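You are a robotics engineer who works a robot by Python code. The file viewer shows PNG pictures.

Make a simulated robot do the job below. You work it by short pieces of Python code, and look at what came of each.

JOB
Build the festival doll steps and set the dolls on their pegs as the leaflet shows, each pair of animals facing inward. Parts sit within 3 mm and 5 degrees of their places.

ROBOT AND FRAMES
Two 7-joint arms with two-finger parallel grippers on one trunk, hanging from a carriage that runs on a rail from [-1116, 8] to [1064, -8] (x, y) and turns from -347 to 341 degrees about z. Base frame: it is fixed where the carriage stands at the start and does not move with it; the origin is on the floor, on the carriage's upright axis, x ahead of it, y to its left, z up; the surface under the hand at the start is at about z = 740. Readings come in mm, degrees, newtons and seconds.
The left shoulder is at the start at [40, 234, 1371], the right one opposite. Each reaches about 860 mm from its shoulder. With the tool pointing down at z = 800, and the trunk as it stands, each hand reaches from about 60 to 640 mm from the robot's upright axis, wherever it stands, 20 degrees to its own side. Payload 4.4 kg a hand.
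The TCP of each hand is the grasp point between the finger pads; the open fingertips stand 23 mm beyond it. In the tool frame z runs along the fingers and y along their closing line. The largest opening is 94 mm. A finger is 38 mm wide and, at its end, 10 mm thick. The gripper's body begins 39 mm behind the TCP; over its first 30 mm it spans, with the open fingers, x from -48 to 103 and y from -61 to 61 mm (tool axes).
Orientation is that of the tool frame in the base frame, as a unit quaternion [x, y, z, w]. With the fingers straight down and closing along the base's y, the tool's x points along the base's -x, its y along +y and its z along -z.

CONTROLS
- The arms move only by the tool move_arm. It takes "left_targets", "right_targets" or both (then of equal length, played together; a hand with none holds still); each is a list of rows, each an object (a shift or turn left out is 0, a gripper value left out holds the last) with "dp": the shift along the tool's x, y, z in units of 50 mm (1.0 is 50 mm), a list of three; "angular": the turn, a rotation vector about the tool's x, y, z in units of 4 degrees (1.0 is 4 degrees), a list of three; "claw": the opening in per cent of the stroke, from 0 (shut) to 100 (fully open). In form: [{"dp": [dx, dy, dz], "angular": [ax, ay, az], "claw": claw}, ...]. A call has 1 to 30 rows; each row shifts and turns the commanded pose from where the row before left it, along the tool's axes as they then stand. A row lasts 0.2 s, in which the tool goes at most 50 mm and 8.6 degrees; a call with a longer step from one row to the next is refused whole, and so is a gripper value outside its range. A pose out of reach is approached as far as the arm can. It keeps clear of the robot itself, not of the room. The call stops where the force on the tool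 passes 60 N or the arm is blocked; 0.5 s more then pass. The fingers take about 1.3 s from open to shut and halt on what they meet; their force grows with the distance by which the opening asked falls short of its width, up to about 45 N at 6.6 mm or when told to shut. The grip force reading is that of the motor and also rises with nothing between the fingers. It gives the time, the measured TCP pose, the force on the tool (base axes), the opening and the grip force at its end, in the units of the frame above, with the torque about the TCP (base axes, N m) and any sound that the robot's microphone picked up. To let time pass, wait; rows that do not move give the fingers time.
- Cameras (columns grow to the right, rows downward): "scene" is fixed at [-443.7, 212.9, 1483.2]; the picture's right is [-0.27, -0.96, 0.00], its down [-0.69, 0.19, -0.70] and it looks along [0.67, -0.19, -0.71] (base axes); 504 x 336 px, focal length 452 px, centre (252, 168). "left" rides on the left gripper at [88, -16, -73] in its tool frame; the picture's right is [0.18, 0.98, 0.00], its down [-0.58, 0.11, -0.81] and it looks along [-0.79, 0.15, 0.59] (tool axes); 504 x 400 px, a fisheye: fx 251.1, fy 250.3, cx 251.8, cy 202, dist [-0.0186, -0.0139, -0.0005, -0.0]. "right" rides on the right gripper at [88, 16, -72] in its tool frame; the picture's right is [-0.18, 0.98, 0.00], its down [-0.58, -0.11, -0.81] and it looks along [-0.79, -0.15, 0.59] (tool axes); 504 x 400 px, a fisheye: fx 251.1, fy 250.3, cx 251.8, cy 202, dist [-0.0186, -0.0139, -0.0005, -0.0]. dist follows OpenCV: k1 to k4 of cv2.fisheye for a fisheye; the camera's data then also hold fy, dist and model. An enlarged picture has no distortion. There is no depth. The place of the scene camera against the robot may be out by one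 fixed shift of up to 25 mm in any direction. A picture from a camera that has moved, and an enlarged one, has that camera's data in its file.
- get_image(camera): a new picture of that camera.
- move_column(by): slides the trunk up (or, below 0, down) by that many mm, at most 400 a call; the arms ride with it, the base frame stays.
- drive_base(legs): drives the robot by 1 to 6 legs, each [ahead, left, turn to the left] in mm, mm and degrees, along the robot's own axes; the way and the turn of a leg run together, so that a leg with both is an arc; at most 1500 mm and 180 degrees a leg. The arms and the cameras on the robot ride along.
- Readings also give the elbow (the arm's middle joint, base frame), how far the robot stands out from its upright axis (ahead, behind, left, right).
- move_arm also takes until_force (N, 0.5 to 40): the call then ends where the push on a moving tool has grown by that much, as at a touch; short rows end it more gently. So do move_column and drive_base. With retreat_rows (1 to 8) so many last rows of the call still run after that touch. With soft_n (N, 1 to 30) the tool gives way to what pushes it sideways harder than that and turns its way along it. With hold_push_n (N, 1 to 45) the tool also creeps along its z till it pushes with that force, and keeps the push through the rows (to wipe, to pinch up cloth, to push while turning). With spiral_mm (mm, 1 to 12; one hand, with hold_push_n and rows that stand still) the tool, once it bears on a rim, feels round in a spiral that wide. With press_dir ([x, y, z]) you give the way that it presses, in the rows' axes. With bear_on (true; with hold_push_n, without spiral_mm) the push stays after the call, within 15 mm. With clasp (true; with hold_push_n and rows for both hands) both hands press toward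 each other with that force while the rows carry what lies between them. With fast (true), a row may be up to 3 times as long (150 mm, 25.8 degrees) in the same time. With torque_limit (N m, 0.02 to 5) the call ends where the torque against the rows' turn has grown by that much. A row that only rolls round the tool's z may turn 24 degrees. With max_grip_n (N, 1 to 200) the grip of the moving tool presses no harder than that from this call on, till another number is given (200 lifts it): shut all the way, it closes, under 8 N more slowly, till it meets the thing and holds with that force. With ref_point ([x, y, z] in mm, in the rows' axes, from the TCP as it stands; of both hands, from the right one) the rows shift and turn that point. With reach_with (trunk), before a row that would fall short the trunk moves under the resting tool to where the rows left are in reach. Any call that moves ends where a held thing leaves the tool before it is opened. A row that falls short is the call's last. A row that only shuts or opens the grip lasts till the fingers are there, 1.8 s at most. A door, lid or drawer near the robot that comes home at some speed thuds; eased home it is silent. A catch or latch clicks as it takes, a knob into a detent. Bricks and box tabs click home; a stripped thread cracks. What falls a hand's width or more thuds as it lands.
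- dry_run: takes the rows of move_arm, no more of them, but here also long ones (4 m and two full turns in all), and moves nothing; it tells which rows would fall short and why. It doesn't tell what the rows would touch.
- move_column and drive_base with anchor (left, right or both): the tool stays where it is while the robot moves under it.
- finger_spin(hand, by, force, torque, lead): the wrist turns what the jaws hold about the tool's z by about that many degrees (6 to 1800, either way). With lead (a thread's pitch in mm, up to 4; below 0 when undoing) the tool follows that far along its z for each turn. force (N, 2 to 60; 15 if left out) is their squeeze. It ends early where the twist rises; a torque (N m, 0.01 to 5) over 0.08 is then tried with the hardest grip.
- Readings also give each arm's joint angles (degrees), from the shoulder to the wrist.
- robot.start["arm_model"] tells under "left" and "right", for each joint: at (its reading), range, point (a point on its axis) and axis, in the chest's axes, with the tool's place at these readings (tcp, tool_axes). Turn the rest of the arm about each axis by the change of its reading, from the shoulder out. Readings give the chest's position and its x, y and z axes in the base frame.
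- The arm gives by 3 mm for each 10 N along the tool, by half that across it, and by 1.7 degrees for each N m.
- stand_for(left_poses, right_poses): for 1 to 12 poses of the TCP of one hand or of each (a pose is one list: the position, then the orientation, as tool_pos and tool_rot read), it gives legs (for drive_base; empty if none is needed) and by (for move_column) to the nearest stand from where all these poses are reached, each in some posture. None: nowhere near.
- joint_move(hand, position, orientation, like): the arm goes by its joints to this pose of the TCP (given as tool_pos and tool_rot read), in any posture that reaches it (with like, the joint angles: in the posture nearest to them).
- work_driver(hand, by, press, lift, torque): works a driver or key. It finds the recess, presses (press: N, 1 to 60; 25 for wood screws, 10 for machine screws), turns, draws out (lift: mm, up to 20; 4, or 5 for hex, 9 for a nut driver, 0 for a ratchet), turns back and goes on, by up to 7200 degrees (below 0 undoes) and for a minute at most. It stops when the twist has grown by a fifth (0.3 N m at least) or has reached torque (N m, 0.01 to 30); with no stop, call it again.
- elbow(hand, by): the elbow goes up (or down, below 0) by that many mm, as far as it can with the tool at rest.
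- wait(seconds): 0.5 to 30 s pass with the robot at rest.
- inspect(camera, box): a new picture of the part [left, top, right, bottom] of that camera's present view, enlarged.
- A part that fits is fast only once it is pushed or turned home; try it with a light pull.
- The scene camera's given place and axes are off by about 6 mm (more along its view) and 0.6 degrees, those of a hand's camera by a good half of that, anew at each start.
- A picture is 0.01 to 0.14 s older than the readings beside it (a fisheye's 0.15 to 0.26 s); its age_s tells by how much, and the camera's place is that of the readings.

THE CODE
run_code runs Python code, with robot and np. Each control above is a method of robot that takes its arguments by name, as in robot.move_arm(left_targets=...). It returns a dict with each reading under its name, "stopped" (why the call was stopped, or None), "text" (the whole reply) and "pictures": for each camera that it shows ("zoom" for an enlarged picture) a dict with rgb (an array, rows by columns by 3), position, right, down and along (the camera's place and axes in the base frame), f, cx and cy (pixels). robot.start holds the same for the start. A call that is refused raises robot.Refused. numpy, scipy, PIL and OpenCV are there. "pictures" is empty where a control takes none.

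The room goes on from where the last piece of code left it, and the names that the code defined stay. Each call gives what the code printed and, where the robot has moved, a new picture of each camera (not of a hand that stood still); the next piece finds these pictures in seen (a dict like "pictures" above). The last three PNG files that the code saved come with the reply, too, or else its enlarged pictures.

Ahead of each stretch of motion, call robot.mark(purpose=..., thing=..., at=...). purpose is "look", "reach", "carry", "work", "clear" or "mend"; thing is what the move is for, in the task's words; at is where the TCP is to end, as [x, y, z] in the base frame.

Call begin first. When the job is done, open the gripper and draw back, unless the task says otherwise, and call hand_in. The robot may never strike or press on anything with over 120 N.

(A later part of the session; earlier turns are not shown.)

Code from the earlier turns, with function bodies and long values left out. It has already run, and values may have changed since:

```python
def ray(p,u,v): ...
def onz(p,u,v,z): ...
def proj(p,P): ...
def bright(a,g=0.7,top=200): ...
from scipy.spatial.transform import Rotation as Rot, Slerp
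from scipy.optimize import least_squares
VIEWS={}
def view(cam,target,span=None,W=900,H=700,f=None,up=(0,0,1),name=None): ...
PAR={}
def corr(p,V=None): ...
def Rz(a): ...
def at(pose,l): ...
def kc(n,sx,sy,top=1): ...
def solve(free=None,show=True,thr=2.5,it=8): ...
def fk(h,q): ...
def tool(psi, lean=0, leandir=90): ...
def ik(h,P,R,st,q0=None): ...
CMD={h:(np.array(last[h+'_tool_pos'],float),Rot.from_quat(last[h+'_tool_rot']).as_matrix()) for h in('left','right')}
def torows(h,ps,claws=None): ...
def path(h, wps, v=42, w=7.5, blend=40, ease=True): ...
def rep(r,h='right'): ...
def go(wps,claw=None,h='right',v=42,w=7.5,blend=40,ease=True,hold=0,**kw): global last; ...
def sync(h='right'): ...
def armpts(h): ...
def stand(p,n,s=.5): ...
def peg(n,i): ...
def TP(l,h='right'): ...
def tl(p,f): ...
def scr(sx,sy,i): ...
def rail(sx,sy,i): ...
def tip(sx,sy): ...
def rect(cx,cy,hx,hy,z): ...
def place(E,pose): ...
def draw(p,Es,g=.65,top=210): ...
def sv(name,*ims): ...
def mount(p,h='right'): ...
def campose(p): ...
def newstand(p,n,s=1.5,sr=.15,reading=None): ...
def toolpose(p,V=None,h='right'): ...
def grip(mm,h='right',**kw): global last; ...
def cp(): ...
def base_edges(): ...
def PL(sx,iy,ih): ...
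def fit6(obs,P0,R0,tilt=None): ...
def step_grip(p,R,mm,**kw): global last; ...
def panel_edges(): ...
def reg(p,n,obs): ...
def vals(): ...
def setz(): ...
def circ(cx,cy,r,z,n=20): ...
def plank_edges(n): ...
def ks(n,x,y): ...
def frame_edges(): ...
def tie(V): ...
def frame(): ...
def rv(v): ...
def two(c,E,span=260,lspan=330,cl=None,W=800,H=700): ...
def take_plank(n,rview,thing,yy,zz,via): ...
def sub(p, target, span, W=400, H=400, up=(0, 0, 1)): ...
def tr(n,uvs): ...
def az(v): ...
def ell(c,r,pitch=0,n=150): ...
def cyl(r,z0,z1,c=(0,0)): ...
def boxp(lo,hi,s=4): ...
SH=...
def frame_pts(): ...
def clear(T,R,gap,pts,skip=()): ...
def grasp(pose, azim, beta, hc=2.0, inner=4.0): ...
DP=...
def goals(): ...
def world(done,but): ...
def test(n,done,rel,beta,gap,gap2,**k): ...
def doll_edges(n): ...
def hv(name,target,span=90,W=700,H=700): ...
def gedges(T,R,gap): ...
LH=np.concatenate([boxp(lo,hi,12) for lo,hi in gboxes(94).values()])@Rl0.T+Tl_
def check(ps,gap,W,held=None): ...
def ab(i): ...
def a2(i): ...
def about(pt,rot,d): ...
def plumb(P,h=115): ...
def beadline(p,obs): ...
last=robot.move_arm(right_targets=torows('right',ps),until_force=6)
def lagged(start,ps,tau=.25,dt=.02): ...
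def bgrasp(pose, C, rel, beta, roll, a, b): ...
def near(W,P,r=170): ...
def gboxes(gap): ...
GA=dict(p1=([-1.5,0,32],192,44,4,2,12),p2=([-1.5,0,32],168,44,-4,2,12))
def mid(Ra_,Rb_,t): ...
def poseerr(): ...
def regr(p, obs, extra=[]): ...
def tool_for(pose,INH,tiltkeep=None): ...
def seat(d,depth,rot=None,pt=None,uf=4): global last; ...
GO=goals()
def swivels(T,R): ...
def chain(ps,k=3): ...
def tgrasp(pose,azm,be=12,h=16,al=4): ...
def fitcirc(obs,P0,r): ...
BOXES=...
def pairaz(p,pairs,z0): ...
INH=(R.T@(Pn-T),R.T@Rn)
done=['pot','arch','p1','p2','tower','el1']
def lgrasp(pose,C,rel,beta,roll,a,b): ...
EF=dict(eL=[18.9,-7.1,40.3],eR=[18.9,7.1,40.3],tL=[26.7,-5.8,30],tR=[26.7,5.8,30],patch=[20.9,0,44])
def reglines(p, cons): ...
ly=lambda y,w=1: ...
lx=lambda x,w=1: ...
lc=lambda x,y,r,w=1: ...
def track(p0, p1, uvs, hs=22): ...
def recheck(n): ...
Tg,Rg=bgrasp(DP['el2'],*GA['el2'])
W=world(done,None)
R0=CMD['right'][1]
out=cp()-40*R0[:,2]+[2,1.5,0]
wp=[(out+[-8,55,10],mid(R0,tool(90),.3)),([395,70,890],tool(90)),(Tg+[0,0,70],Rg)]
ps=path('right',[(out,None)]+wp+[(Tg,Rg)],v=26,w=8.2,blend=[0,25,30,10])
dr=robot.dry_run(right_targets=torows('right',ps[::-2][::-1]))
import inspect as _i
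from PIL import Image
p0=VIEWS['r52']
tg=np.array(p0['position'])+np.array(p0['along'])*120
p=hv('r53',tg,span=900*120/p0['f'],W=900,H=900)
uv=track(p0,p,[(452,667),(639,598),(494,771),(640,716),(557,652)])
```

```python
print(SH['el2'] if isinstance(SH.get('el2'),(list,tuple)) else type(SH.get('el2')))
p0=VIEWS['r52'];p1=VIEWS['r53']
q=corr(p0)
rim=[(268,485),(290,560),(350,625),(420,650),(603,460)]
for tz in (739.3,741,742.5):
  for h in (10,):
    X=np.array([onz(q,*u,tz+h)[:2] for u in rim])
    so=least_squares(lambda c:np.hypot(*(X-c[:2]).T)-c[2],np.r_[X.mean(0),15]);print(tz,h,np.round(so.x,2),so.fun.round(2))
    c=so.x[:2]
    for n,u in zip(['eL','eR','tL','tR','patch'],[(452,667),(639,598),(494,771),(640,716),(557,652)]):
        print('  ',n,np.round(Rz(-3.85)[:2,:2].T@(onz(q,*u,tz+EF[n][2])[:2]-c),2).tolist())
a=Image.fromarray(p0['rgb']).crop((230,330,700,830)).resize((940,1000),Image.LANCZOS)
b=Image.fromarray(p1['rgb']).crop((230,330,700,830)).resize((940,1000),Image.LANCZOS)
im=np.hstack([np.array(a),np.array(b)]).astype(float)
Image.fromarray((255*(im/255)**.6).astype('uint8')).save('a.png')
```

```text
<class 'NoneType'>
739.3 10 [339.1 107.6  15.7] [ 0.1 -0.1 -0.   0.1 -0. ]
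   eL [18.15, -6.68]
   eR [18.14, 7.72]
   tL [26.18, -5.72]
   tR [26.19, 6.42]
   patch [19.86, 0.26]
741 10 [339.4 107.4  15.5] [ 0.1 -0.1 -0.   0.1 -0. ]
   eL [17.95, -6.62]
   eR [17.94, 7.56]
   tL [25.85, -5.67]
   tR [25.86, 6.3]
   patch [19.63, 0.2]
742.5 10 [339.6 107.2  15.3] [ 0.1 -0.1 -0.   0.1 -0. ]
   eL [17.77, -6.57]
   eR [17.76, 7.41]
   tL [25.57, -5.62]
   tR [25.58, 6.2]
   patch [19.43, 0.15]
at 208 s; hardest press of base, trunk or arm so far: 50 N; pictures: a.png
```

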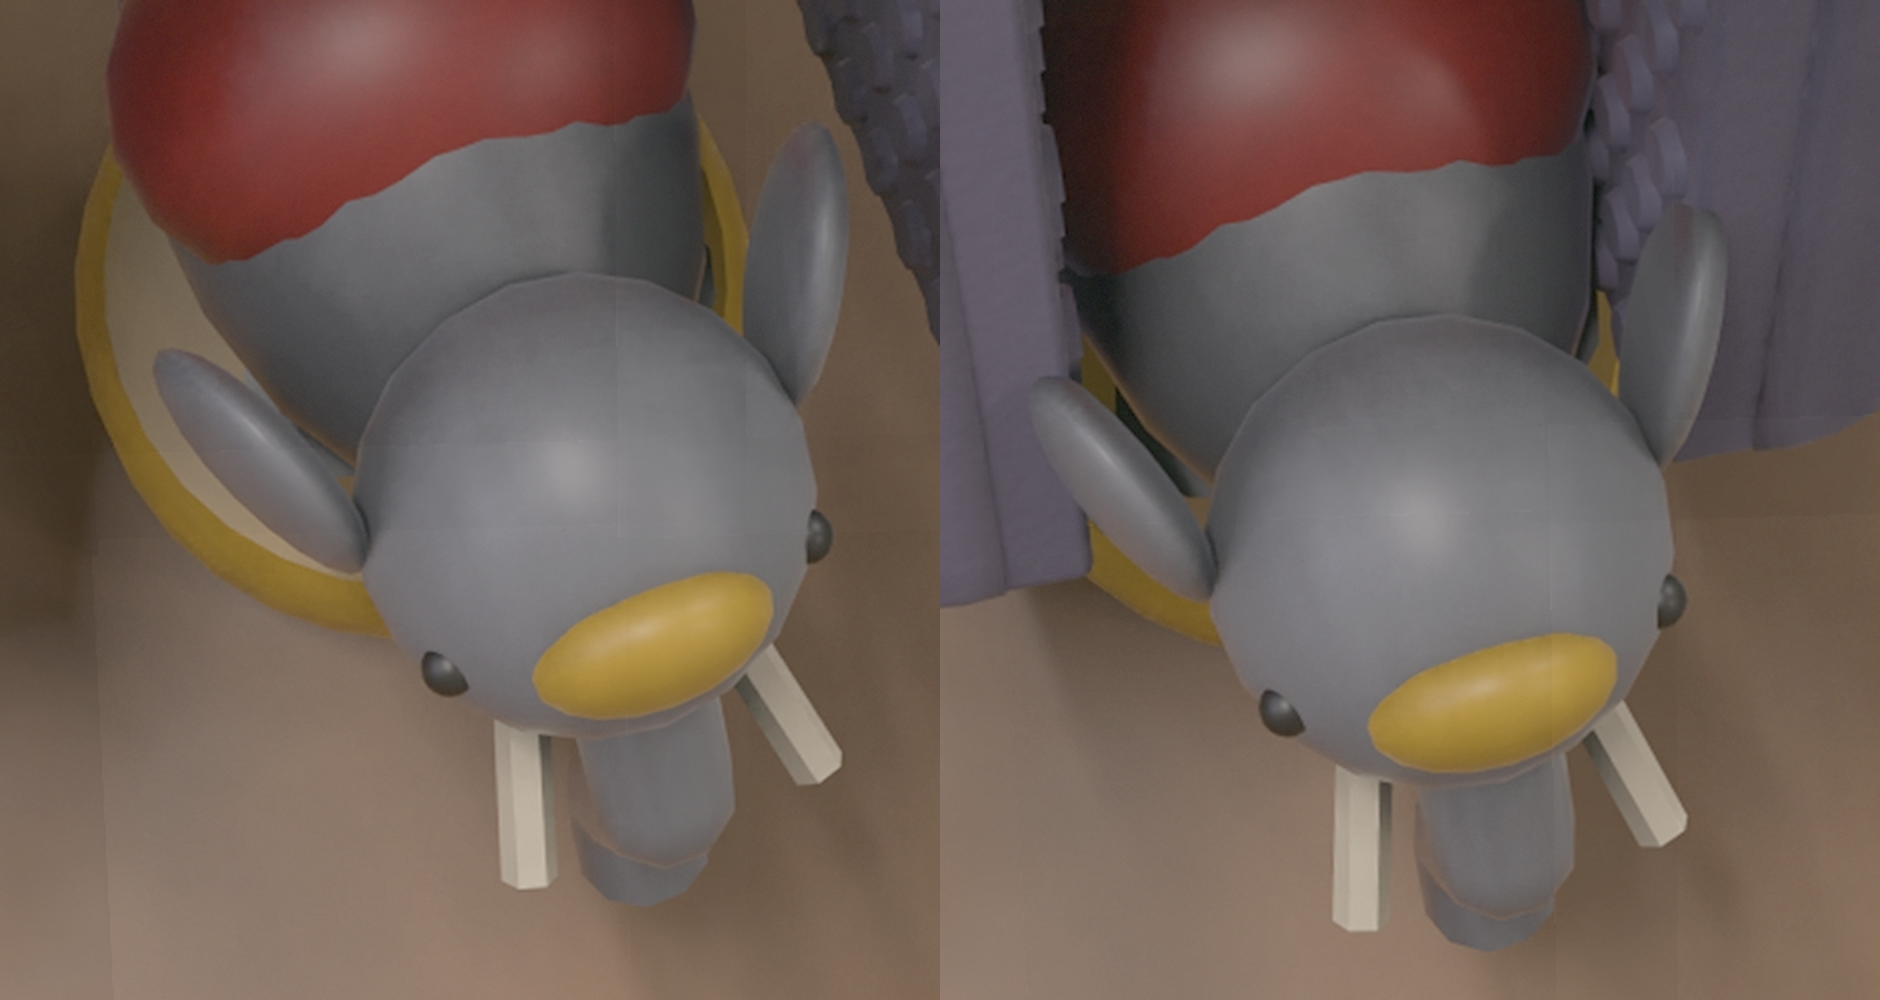

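```python
s=view('scene',(GO['el1'][:3]+GO['el2'][:3])/2+[0,0,20],span=170,W=1000,H=900,name='s_el1chk')
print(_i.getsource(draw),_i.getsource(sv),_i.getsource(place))
print([k for k in VIEWS][-25:])
Image.fromarray(s['rgb']).save('a.png')
```

```text
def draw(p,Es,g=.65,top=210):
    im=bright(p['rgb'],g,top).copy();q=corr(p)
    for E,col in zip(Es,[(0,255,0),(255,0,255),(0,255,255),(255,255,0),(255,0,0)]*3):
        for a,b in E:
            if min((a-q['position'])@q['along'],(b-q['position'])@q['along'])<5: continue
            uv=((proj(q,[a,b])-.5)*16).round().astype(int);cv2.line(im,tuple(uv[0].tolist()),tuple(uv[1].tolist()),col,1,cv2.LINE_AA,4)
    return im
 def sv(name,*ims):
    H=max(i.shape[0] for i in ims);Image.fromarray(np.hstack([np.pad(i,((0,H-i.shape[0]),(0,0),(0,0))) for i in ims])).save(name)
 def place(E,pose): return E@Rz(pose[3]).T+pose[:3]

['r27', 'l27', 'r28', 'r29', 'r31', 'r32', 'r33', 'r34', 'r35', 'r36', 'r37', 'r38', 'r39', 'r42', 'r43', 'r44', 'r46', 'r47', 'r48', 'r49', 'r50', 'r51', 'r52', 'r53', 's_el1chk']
at 208 s; hardest press of base, trunk or arm so far: 50 N; pictures: a.png
```

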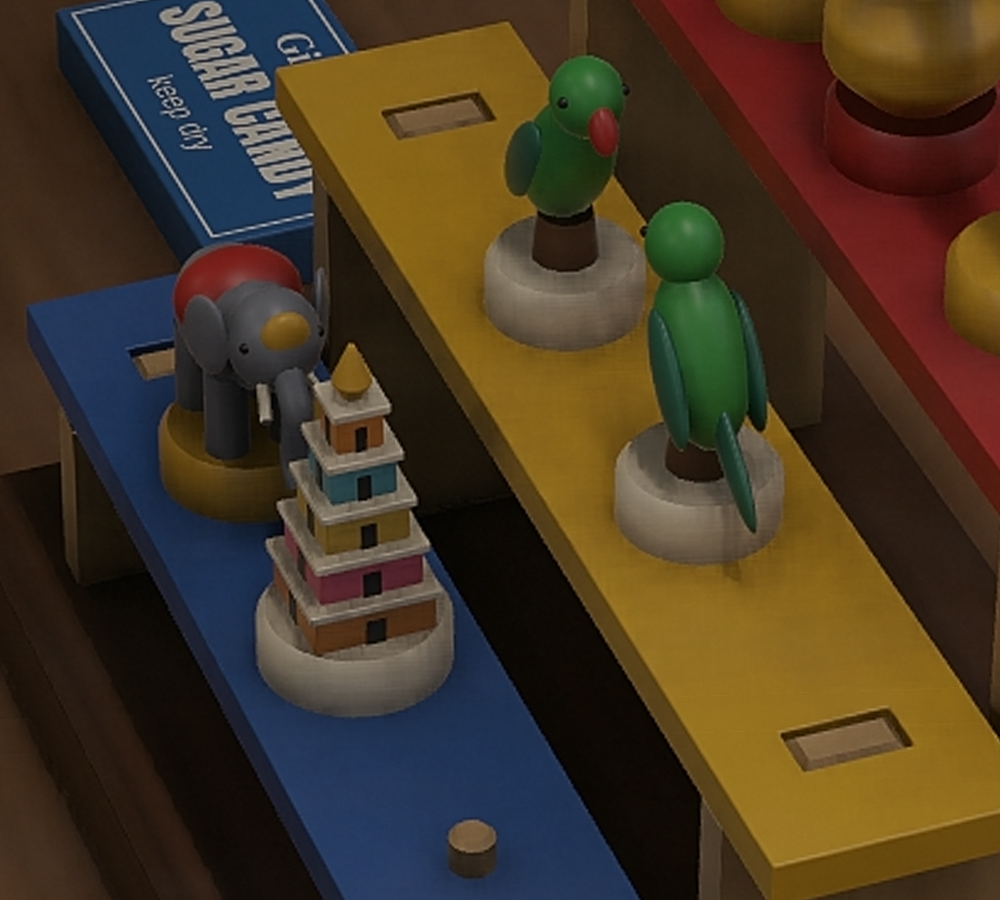

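```python
cv=lambda L,ox=0:[(230+(u-ox)/2,330+v/2) for u,v in L]
inn=cv([(120,175),(105,250),(107,310),(118,370),(150,435),(200,495),(260,540),(320,568),(355,575),(722,270),(727,300),(708,190)])
outr=cv([(108,150),(85,210),(76,280),(80,350),(100,425),(135,490),(190,555),(250,598),(320,628),(385,637),(705,125),(730,180),(746,235)])
F0=cv([(445,673),(815,537),(527,886),(826,772),(654,645)]);F1=cv([(1282,712),(1668,601),(1356,929),(1672,834),(1493,702)],940)
q=corr(p0);print(q['position'])
for tz in (740,742):
  for nm,pts,hs in(('in',inn,(10,)),('out',outr,(0,4,8))):
   for h in hs:
    X=np.array([onz(q,*u,tz+h)[:2] for u in pts])
    so=least_squares(lambda c:np.hypot(*(X-c[:2]).T)-c[2],np.r_[X.mean(0),15]);c=so.x[:2]
    print(tz,nm,h,np.round(so.x,2).tolist(),round(so.fun.std(),2),[np.round(Rz(-3.85)[:2,:2].T@(onz(q,*u,tz+EF[n][2])[:2]-c),2).tolist() for n,u in zip(EF,F0)])
a=Image.fromarray(p1['rgb']).crop((280,470,420,680)).resize((700,1050),Image.LANCZOS)
b=Image.fromarray(p1['rgb']).crop((500,400,640,610)).resize((700,1050),Image.LANCZOS)
c_=Image.fromarray(p0['rgb']).crop((540,350,660,560)).resize((600,1050),Image.LANCZOS)
im=np.hstack([np.array(a),np.array(b),np.array(c_)]).astype(float)
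Image.fromarray((255*(im/160).clip(0,1)**.6).astype('uint8')).save('a.png')
```

```text
[361.8  92.4 888.4]
740 in 10 [337.83, 108.07, 14.43] 0.07 [[19.43, -7.07], [19.44, 7.08], [27.56, -6.25], [27.52, 6.13], [21.18, -0.24]]
740 out 0 [337.28, 108.76, 16.99] 0.1 [[20.03, -7.72], [20.04, 6.43], [28.15, -6.9], [28.12, 5.48], [21.78, -0.89]]
740 out 4 [337.94, 108.32, 16.53] 0.09 [[19.34, -7.32], [19.35, 6.83], [27.47, -6.5], [27.43, 5.88], [21.09, -0.49]]
740 out 8 [338.6, 107.88, 16.08] 0.09 [[18.65, -6.93], [18.66, 7.22], [26.78, -6.11], [26.74, 6.27], [20.4, -0.1]]
742 in 10 [338.18, 107.85, 14.22] 0.07 [[19.17, -7.0], [19.18, 6.89], [27.15, -6.18], [27.12, 5.99], [20.9, -0.3]]
742 out 0 [337.61, 108.54, 16.76] 0.1 [[19.78, -7.65], [19.79, 6.24], [27.77, -6.83], [27.73, 5.34], [21.51, -0.96]]
742 out 4 [338.27, 108.1, 16.3] 0.09 [[19.1, -7.26], [19.11, 6.63], [27.08, -6.44], [27.04, 5.74], [20.82, -0.56]]
742 out 8 [338.93, 107.66, 15.85] 0.09 [[18.41, -6.86], [18.42, 7.03], [26.39, -6.04], [26.35, 6.13], [20.13, -0.16]]
at 208 s; hardest press of base, trunk or arm so far: 50 N; pictures: a.png
```

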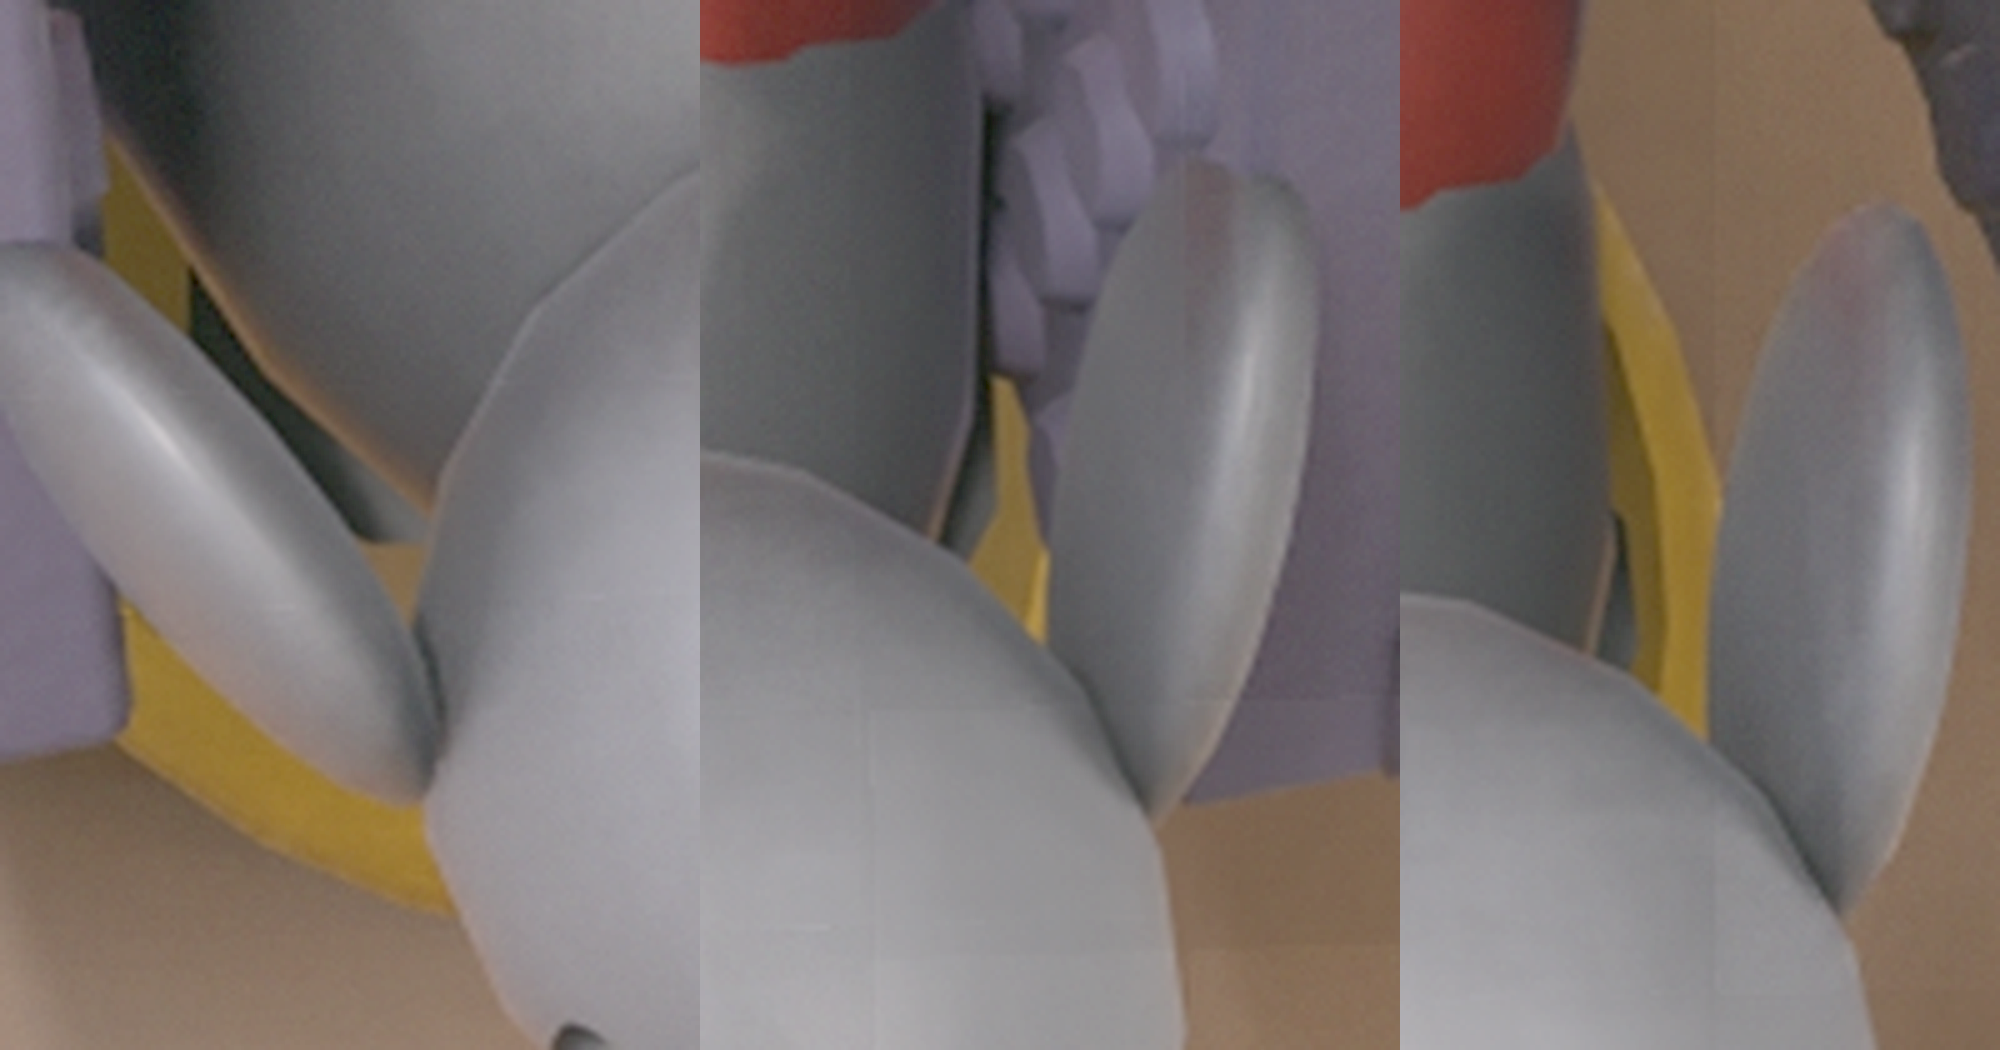

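```python
q=corr(p0);c0=np.array([337.83,108.07,740.])
EF2={n:Rz(-3.85).T@(onz(q,*u,740+EF[n][2])-c0) for n,u in zip(EF,F0)}
def circres(q,uv,P,R,h,r):
    d=R.T@ray(q,*uv);o=R.T@(q['position']-P);X=o+d*(h-o[2])/d[2];return np.hypot(*X[:2])-r
print('check p0',[round(circres(q,u,c0,Rz(-3.85),0,16),2) for u in outr[:10]],[round(circres(q,u,c0,Rz(-3.85),8.5,16),2) for u in outr[10:]])
o1=[(280+u/5,470+v/5) for u,v in[(118,740),(180,790),(260,843),(350,885),(445,918)]]
i1=[(500+(u-700)/5,400+v/5) for u,v in[(1040,555),(1028,625)]]
# extra features on the saddle edge
S0=cv([(345,204),(432,158),(580,122)]);S1=cv([(1218,226),(1308,187),(1460,160)],940)
SL_=[Rz(-3.85).T@(onz(q,*u,740+h)-c0) for u,h in zip(S0,(42,43,43))]
q1=corr(p1)
def f(x):
    R=Rot.from_rotvec([x[3],x[4],0],degrees=True).as_matrix()@Rz(x[5]);P=x[:3]
    return np.r_[np.concatenate([proj(q1,P+R@l)[0]-u for l,u in zip(list(EF2.values())+SL_,F1+S1)]),[circres(q1,u,P,R,0,16.3)/.12 for u in o1],[circres(q1,u,P,R,10,14.43)/.12 for u in i1]]
so=least_squares(f,np.r_[c0,0,0,-8]);print(np.round(so.x,2).tolist(),so.fun.round(1))
print(np.sqrt(np.diag(np.linalg.inv(so.jac.T@so.jac))).round(2).tolist())
x=so.x;Pe=x[:3];Re=Rot.from_rotvec([x[3],x[4],0],degrees=True).as_matrix()@Rz(x[5])
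T,R=toolpose(p1);print(T,toolpose(p0)[0]);INH_el1=INH;INH=(R.T@(Pe-T),R.T@Re);print(INH,INH_el1)
T2,R2=tool_for(GO['el2']+[0,0,.7,0],INH);print(T2,R2)
```

```text
check p0 [np.float64(1.11), np.float64(0.9), np.float64(0.56), np.float64(0.35), np.float64(0.22), np.float64(0.12), np.float64(0.16), np.float64(0.19), np.float64(0.27), np.float64(0.16)] [np.float64(-0.21), np.float64(-0.21), np.float64(-0.12)]
[338.25, 105.76, 741.76, 0.41, 0.34, -8.51] [-0.4 -0.4  0.7 -0.   0.9 -0.4 -0.2  0.7 -0.6 -0.4 -0.8  0.3 -0.1 -0.1  0.8  0.4 -0.5 -0.3  0.2  0.2  0.4 -0.5  0.7]
[0.09, 0.08, 0.27, 0.11, 0.14, 0.12]
[324.3 109.2 784.2] [324.6 109.5 781.6]
(array([-7.9, -2.6, 44. ]), array([[ 0.9, -0. ,  0.5],
       [-0.1, -1. ,  0.1],
       [ 0.5, -0.1, -0.9]])) (array([-8. ,  3.1, 44.9]), array([[ 0.9,  0.1,  0.5],
       [ 0.1, -1. , -0.1],
       [ 0.4,  0.1, -0.9]]))
[292.3 -58.6 845.3] [[ 0.9 -0.   0.5]
 [-0.  -1.  -0.1]
 [ 0.5  0.1 -0.9]]
at 208 s; hardest press of base, trunk or arm so far: 50 N; pictures: none, as the robot has not moved
```

```python
T2=T2+[0,0,2.2]
print(done)
W=world(done,'el2');held=SH['el']@INH[1].T+INH[0]
wp=[(cp()+[-3,-8,92],None),(T2+[0,36,24],R2)]
ps=path('right',wp,v=42,blend=40)
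check(ps,22,W,held)
check([(T2+np.array(d),R2) for d in([0,36,24],[0,24,20],[0,12,17],[0,0,14],[0,0,7],[0,0,0],[0,0,-2])],22,W,held)
for d in([0,0,14],[0,0,0]):
    print({m:clear(T2+d,R2,22,p_) for m,p_ in W.items()})
print({m:clear(T2,R2,28,p_) for m,p_ in W.items()})
r=robot.dry_run(right_targets=torows('right',ps+[(T2+[0,0,14],R2),(T2,R2)]));print(r['text'][:600])
```

```text
['pot', 'arch', 'p1', 'p2', 'tower', 'el1']
8 frame/f+:108(113) frame/f+:113(112) frame/f+:118(117) frame/f+:103(99) frame/f+:73(68) frame/f+:49(40) frame/f+:42(28) frame/f+:41(27)
7 frame/f+:41(27) frame/f+:29(23) frame/f+:17(20) frame/f+:5(13) frame/t+:4(10) frame/t+:4(3) frame/t+:4(1)
{'pot': ('cam', 54.9), 'arch': ('rail', 49.6), 'p1': ('cam', 68.5), 'p2': ('f+', 17.4), 'el1': ('f-', 74.3), 'tower': ('f-', 37.4), 'frame': ('f+', 5.0)}
{'pot': ('cam', 52.0), 'arch': ('rail', 47.0), 'p1': ('cam', 56.7), 'p2': ('f+', 18.3), 'el1': ('f-', 72.1), 'tower': ('f-', 34.3), 'frame': ('t+', 3.9)}
{'pot': ('cam', 52.0), 'arch': ('rail', 47.0), 'p1': ('cam', 56.7), 'p2': ('f+', 15.8), 'el1': ('f-', 72.3), 'tower': ('f-', 34.3), 'frame': ('t+', 1.1)}
every row is in reach
at 208 s; hardest press of base, trunk or arm so far: 50 N; pictures: scene
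```

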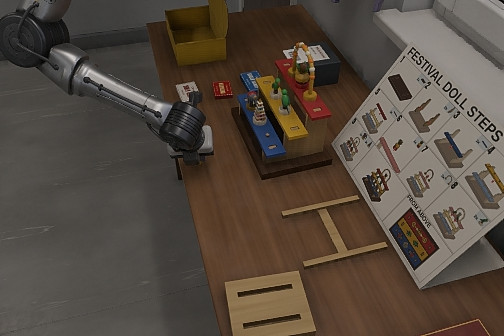

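```python
robot.mark(purpose='carry',thing='second elephant',at=T2.round(1).tolist())
go(wp,v=42,blend=40)
if not last['stopped']: go([(T2+[0,0,14],R2)],v=5,ease=False,until_force=3.5)
pw=hv('r54',GO['el2'][:3]+[10,0,0],span=170,W=1300,H=1300)
Tn,Rn=toolpose(pw);Pn=Tn+Rn@INH[0];print(Tn,Pn,az((Rn@INH[1])[:,0]))
pz=view('right',Pn+[8,0,30],span=70,W=900,H=900,up=-CMD['right'][1][:,2],name='r54z');pz['stand']=pw['stand']
sv('a.png',bright(pw['rgb'],.65,210));sv('b.png',bright(pz['rgb'],.65,210))
s=view('scene',GO['el2'][:3]+[0,0,20],span=110,W=800,H=800,name='s54');sv('c.png',draw(s,[place(doll_edges('el2'),GO['el2']+[0,0,15,0])]))
```

```text
t 209.9 pos [291.3 -22.7 870.1] cmd [292.3 -22.6 871.5] rot err [ 0.12 -0.11 -0.16] F [-0.2, -0.1, -0.2] Tq [0.0, -0.02, -0.02] gap 21.1 12.3 stop None
   q [-3.2, 25.7, -26.7, 108.3, 50.4, -99.4, 71.0] elbow [357.4, 283.4, 1023.8] ["right joints allow a turn about the tool's z of: [120.0, -260.0]", 'hardest press of base, trunk or arm so far: 50 N', 'stops so far: 1']
t 211.9 pos [291.3 -59.6 861.3] cmd [292.3 -58.6 861.5] rot err [ 0.01 -0.11 -0.19] F [-0.3, -0.2, -0.5] Tq [0.01, 0.02, -0.02] gap 21.1 12.7 stop None
   q [0.7, 21.7, -29.3, 103.4, 48.4, -99.1, 71.4] elbow [351.6, 248.2, 1012.1] ["right joints allow a turn about the tool's z of: [120.0, -260.0]", 'hardest press of base, trunk or arm so far: 50 N', 'stops so far: 1']
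[290.6 -59.8 861.8] [305.3 -61.  819.5] 1.5
at 212 s; hardest press of base, trunk or arm so far: 50 N; pictures: scene, right, a.png, b.png, c.png
```

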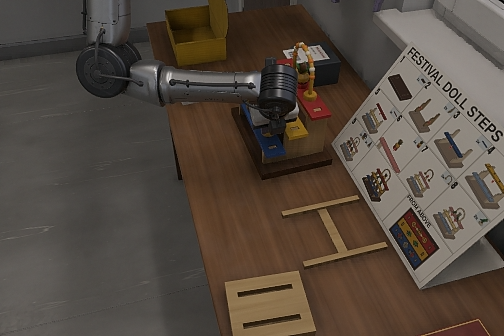

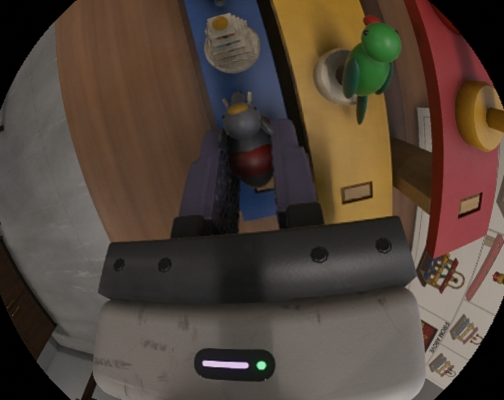

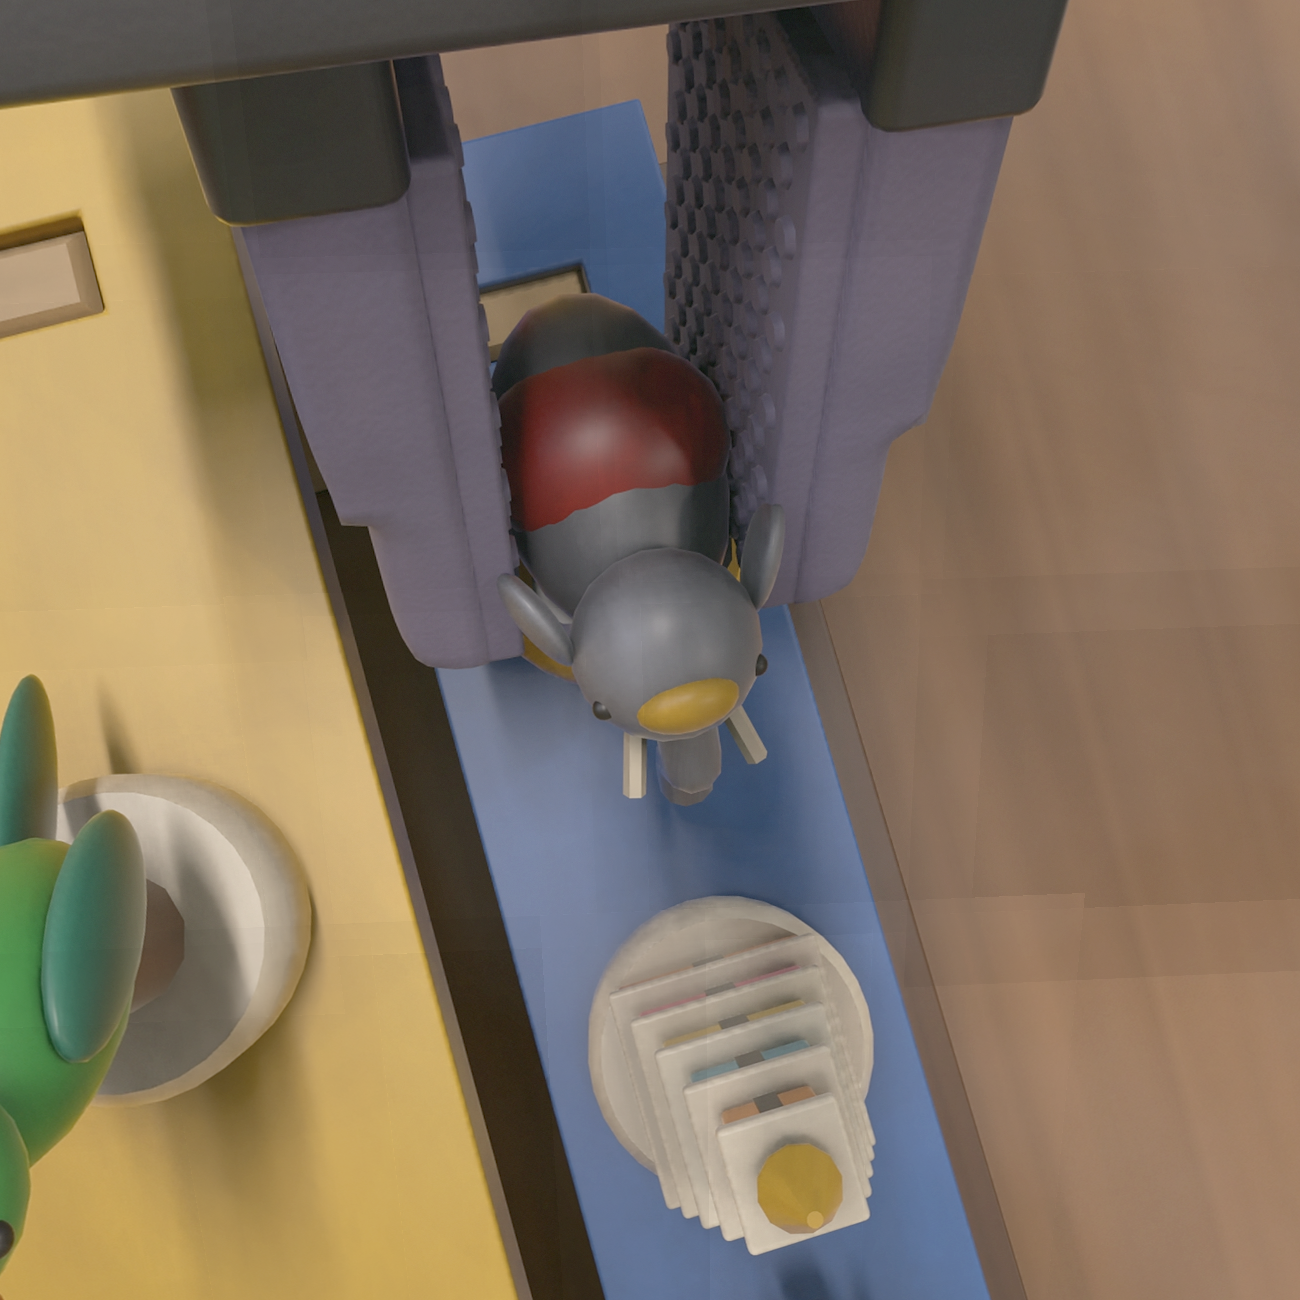

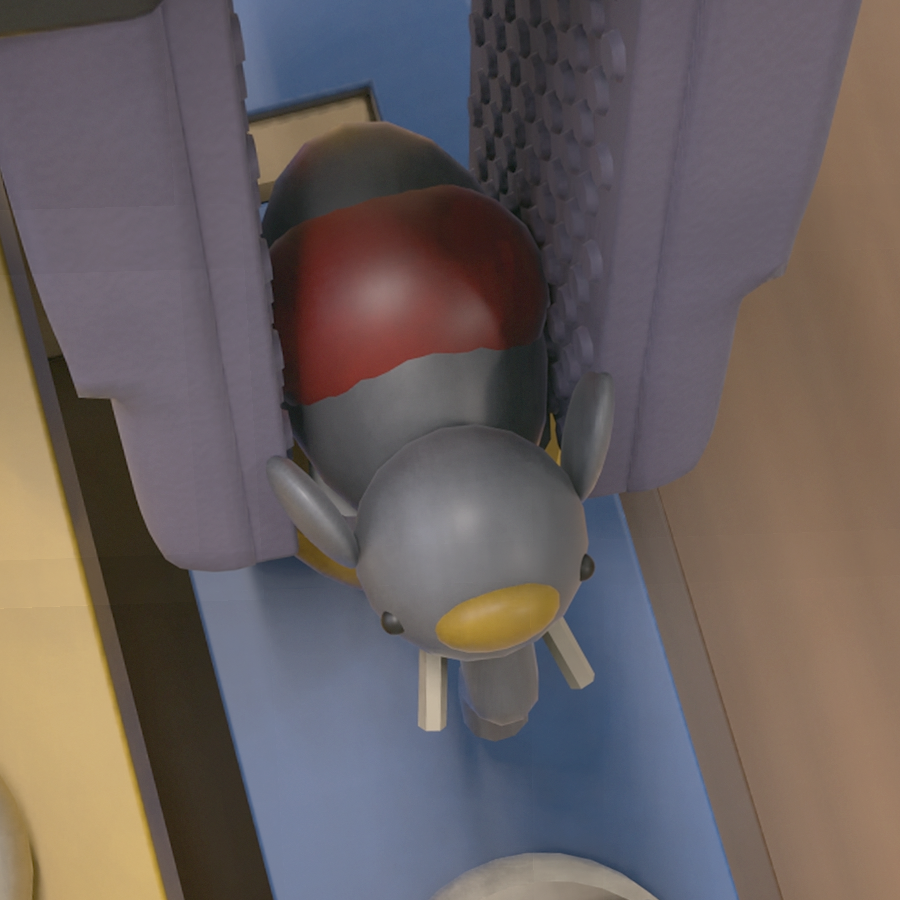

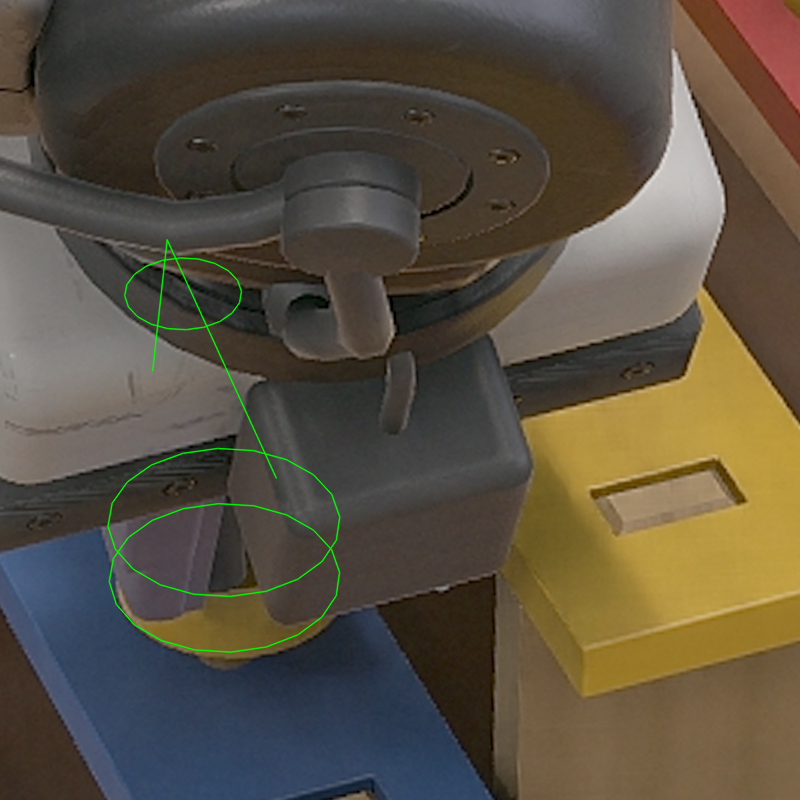

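```python
print({k:np.round(v[0],2).tolist() for k,v in PAR.items() if not k.startswith('n_')})
B=vals()['BB'];q=corr(pw)
def loc0(uv,h): return (Rz(B[3]).T@(onz(q,*uv,B[2]+h)-B[:3]))[:2].round(2).tolist()
from scipy.ndimage import gaussian_filter,map_coordinates
im=pw['rgb'].astype(float);bl=gaussian_filter(im[...,2]-im[...,0],1.2)
def edge(u,v,d=(1,0),ch=bl,r=8):
    t=np.arange(-r,r+.01,.25);val=map_coordinates(ch,[v+t*d[1]-.5,u+t*d[0]-.5],order=1);g=np.abs(np.gradient(val));g=g*(g>.5*g.max());tt=(g*t).sum()/g.sum();return (u+tt*d[0],v+tt*d[1])
Lb=[edge(*u) for u in[(440,680),(472,800),(513,950),(554,1100),(604,1285)]]
Lf=[edge(*u) for u in[(643,108),(650,135),(792,615),(830,750),(873,900),(930,1100),(984,1285)]]
Le=[edge(*u,d=(0,1)) for u in[(480,138),(550,121),(630,102)]]
gr=gaussian_filter(im.mean(2),1.2)
Ls=[edge(*u,d=(0,1),ch=gaussian_filter(im[...,2],1),r=4) for u in[(495,284),(570,265)]]
Tw=[edge(*u,d=d) for u,d in[((589,1040),(1,0)),((600,985),(1,0)),((640,925),(.7,.7)),((715,896),(0,1)),((790,913),(-.4,.9)),((845,965),(-.8,.6)),((873,1040),(1,0)),((605,1115),(1,0)),((640,1160),(.7,-.7))]]
for nm,L in dict(b=Lb,f=Lf,e=Le,s=Ls).items(): print(nm,[loc0(u,0) for u in L])
for h in(0,4,8.5):
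    X=np.array([loc0(u,h) for u in Tw]);so=least_squares(lambda c:np.hypot(*(X-c[:2]).T)-c[2],np.r_[X.mean(0),15]);print(h,so.x.round(2).tolist(),so.fun.round(1))
print(Rz(B[3]).T@(q['position']-B[:3]))
s=view('scene',GO['el2'][:3]+[0,0,8],span=50,W=900,H=800,name='s54z');sv('c.png',draw(s,[place(doll_edges('el2'),GO['el2']+[0,0,15,0]),place(np.concatenate([circ(0,0,4,0),circ(0,0,4,7)]),GO['el2'])]),draw(sub(VIEWS['s_el1chk'],GO['el2'][:3]+[0,0,8],span=50,W=900,H=800) if 0 else s,[]))
```

```text
{'scene': [-5.65, -10.94, 8.84, -0.69, -0.62, -0.5], 'left': [1.02, -0.91, 0.39, 0.41, 0.01, 0.01], 'right': [-0.05, 2.57, 0.62, 0.46, -0.36, 0.15], 'tz': [739.3], 'base': [365.7, -109.83, 758.59, 1.5], 'bd': [129.65, 87.73, 94.84, 4.94, 50.58], 'pd': [74.91, 24.97, 4.28, 35.66, 77.58, 119.6], 'A': [-49.83, 55.43, 759.27, -5.76], 'B': [-109.57, 61.52, 759.43, -5.65], 'kd': [119.97, 22.95, 7.78], 'Y': [53.69, -58.75, 759.58, -0.42], 'R': [53.19, -122.83, 759.58, -0.5], 'Bl': [52.81, -186.94, 759.61, -0.55], 'pg': [58.22, 50.0, 32.14, 6.65], 'scr': [27.18, 39.14, 21.51, -48.08], 'rail': [26.53, 46.65, -58.28, -39.28], 'tip': [18.65, 48.04, 23.15], 'fs': [10.23, 60.14, -30.68], 'N': [270.58, -112.49, 758.65, 1.52], 'F': [461.07, -107.04, 758.65, 1.68], 'arch': [0.33, 0.1, 0.39, 0.15, 0.21, -0.06], 'RR': [368.2, -158.68, 887.09, 1.31], 'arch2': [0.35, 1.71, -1.17, 0.87, -0.06, 0.45], 'YY': [365.79, -108.23, 844.37, 1.57], 'BB': [364.83, -58.16, 802.22, 1.58]}
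b [[-52.12, -26.44], [-36.08, -26.56], [-16.34, -26.71], [3.06, -26.84], [26.53, -27.0]]
f [[-119.49, 20.75], [-115.55, 20.73], [-47.6, 20.25], [-29.2, 20.07], [-9.07, 19.93], [17.22, 19.73], [41.01, 19.54]]
e [[-121.1, -1.56], [-121.01, 8.18], [-120.96, 19.43]]
s [[-101.19, -5.04], [-101.03, 5.29]]
0 [2.98, -3.21, 18.37] [-0.3 -0.1  0.3  0.3 -0.2 -0.2  0.1 -0.   0.2]
4 [2.04, -3.39, 17.93] [-0.3 -0.1  0.3  0.3 -0.2 -0.2  0.1 -0.   0.2]
8.5 [0.98, -3.59, 17.43] [-0.3 -0.1  0.3  0.3 -0.2 -0.2  0.1 -0.   0.2]
[-36.2 -10.6 166.8]
at 212 s; hardest press of base, trunk or arm so far: 50 N; pictures: c.png
```

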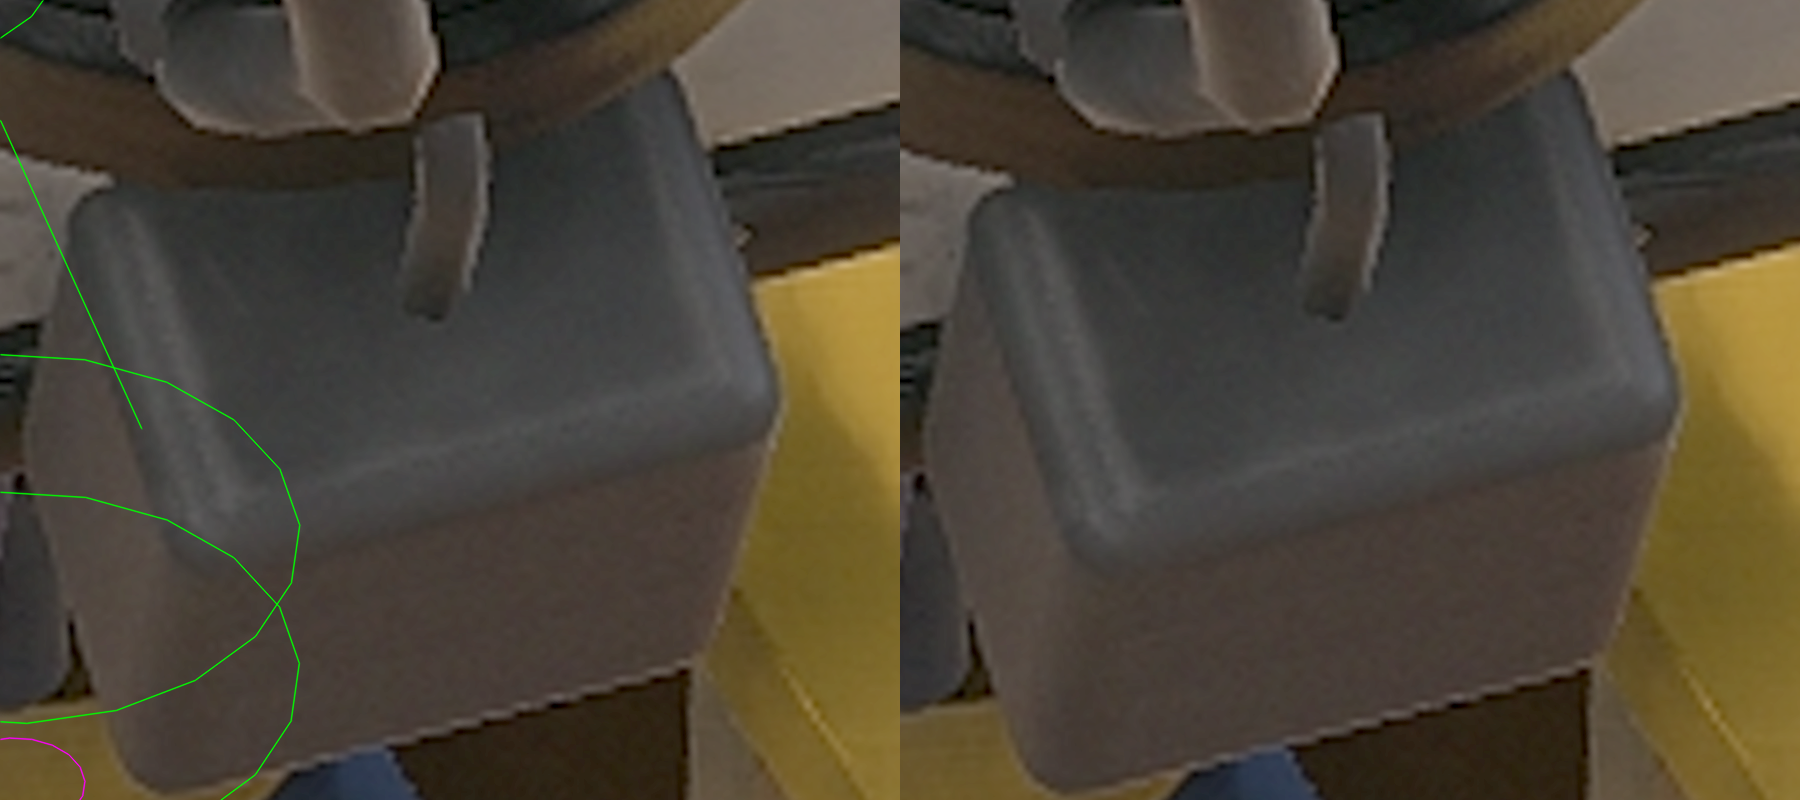

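```python
cons=[(u,0,ly(-23.05)) for u in Lb]+[(u,0,ly(23.05)) for u in Lf]+[(u,0,lx(-120.05)) for u in Le]+[(u,0,lx(-100)) for u in Ls]+[(u,8.5,lc(0,0,17,.4)) for u in Tw]
loc=reglines(pw,cons)
Fz=[(392,622),(586,567),(432,729),(582,683),(497,617)]
Sz=[(358,381),(405,360),(480,348)]
def elpose(pz,Fz,Sz,oz=[]):
    Tn,Rn=toolpose(pz);P0=Tn+Rn@INH[0];R0=Rn@INH[1];q1=corr(pz)
    print('pred-res',np.round([proj(q1,P0+R0@l)[0]-u for l,u in zip(list(EF2.values())+SL_,Fz+Sz)],1).tolist())
    print('rigid: foot local',(Rz(B[3]).T@(P0-B[:3])).round(2).tolist(),'yaw',az(R0[:,0]),'up',R0[:,2].round(3).tolist())
    print('rim',[round(circres(q1,u,P0,R0,0,16.3),2) for u in oz])
elpose(pz,Fz,Sz,[(297,556),(325,574),(358,587)])
s=VIEWS['s54'];z=sub(s,GO['el2'][:3]+[0,0,8],50,900,700)
z0=sub(VIEWS['s_el1chk'],GO['el2'][:3]+[0,0,8],50,900,700)
E=[place(doll_edges('el2'),GO['el2']+[0,0,15,0]),place(np.concatenate([circ(0,0,4,0),circ(0,0,4,7)]),GO['el2'])]
sv('c.png',draw(z,E),draw(z0,E))
```

```text
reg [ 0.59  3.28 -2.83  0.04  0.04  0.36] [ 0.1  0.   0.   0.   0.   0.   0.   0.  -0.  -0.  -0.1 -0.1  0.1  0.1  0.1 -0.3 -0.2 -0.1 -0.   0.   0.  -0.2 -0.1  0.1  0.1  0.3]
pred-res [[0.6, 0.4], [0.2, 0.0], [-1.0, 0.5], [5.0, 0.2], [0.6, 0.1], [1.2, -0.4], [-0.0, 0.4], [2.2, -0.7]]
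rigid: foot local [-59.66, 1.95, 14.93] yaw 1.9 up [-0.003, -0.001, 1.0]
rim [np.float64(-0.13), np.float64(-0.19), np.float64(-0.22)]
at 212 s; hardest press of base, trunk or arm so far: 50 N; pictures: c.png
```

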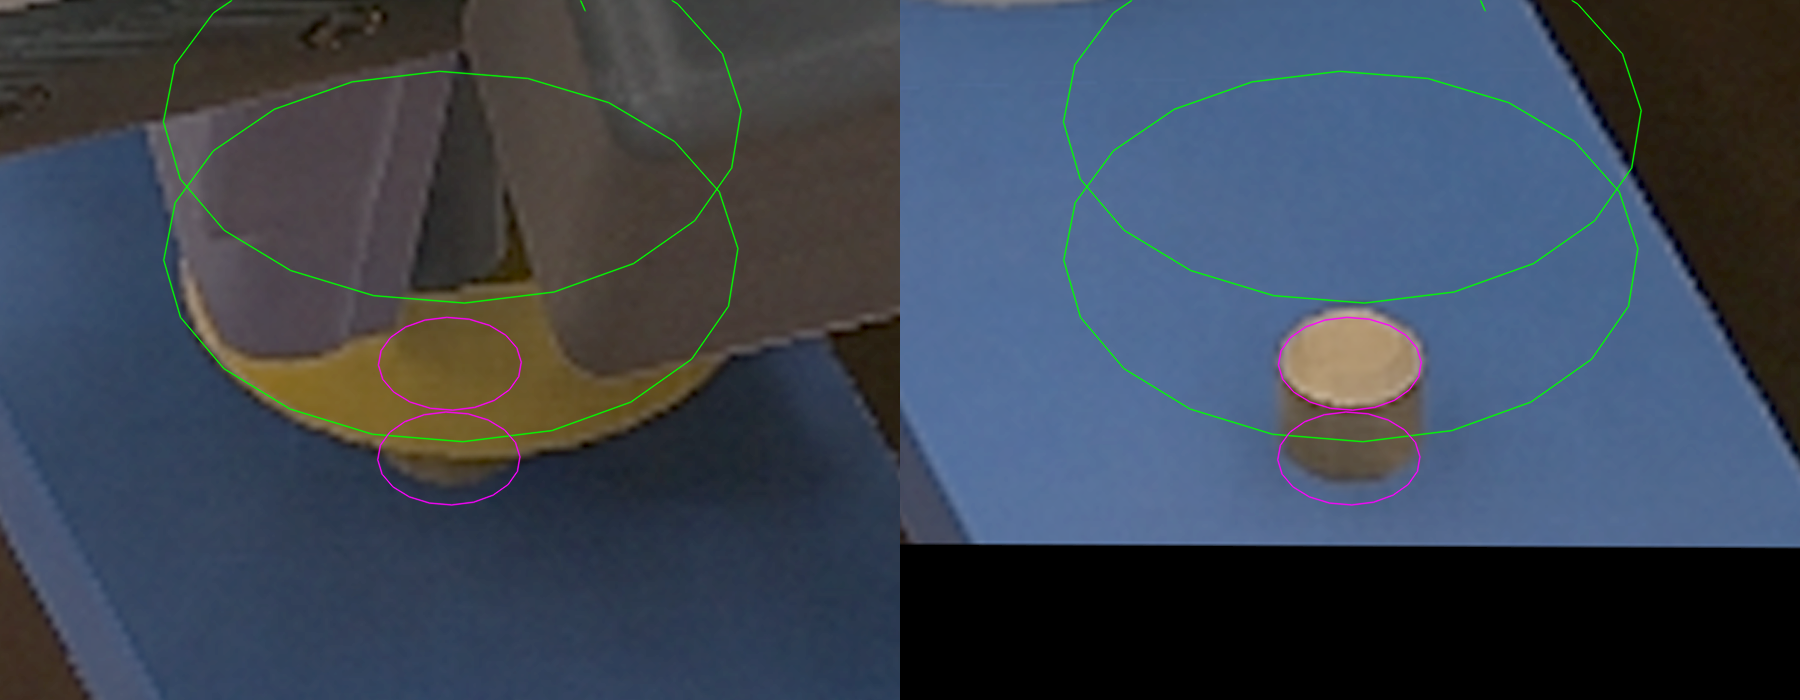

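```python
pw2=hv('r55',GO['el2'][:3]+[10,0,0],span=170,W=1300,H=1300)
uvs=[(640,101),(583,263),(815,1219),(612,993),(600,710),(760,664),(104,310),(33,680)]
print(list(zip(uvs,[(int(a),int(b)) for a,b in track(pw,pw2,uvs)])))
print(pw['position'],pw2['position'])
s=view('scene',GO['el2'][:3]+[0,28,-15],span=150,W=1200,H=1200,name='s55')
z=sub(s,GO['el2'][:3]+[0,0,0],90,1300,1200)
E=[place(doll_edges('el2'),GO['el2']+[0,0,15,0]),place(np.concatenate([circ(0,0,4,0),circ(0,0,4,7)]),GO['el2']),place(rect(0,0,120,23,1.5),B)]
sv('c.png',draw(z,E))
Tn,Rn=toolpose(pw);P0=Tn+Rn@INH[0];R0=Rn@INH[1]
sv('a.png',draw(pw,[np.concatenate([circ(0,0,16,0),circ(0,0,4,0)])@R0.T+P0,E[1],place(rect(0,0,120,23,0),B)]))
```

```text
[((640, 101), (640, 101)), ((583, 263), (583, 263)), ((815, 1219), (815, 1219)), ((612, 993), (612, 993)), ((600, 710), (600, 710)), ((760, 664), (760, 664)), ((104, 310), (104, 310)), ((33, 680), (33, 680))]
[330.7 -70.6 969.1] [330.7 -70.6 969.1]
at 212 s; hardest press of base, trunk or arm so far: 50 N; pictures: c.png, a.png
```

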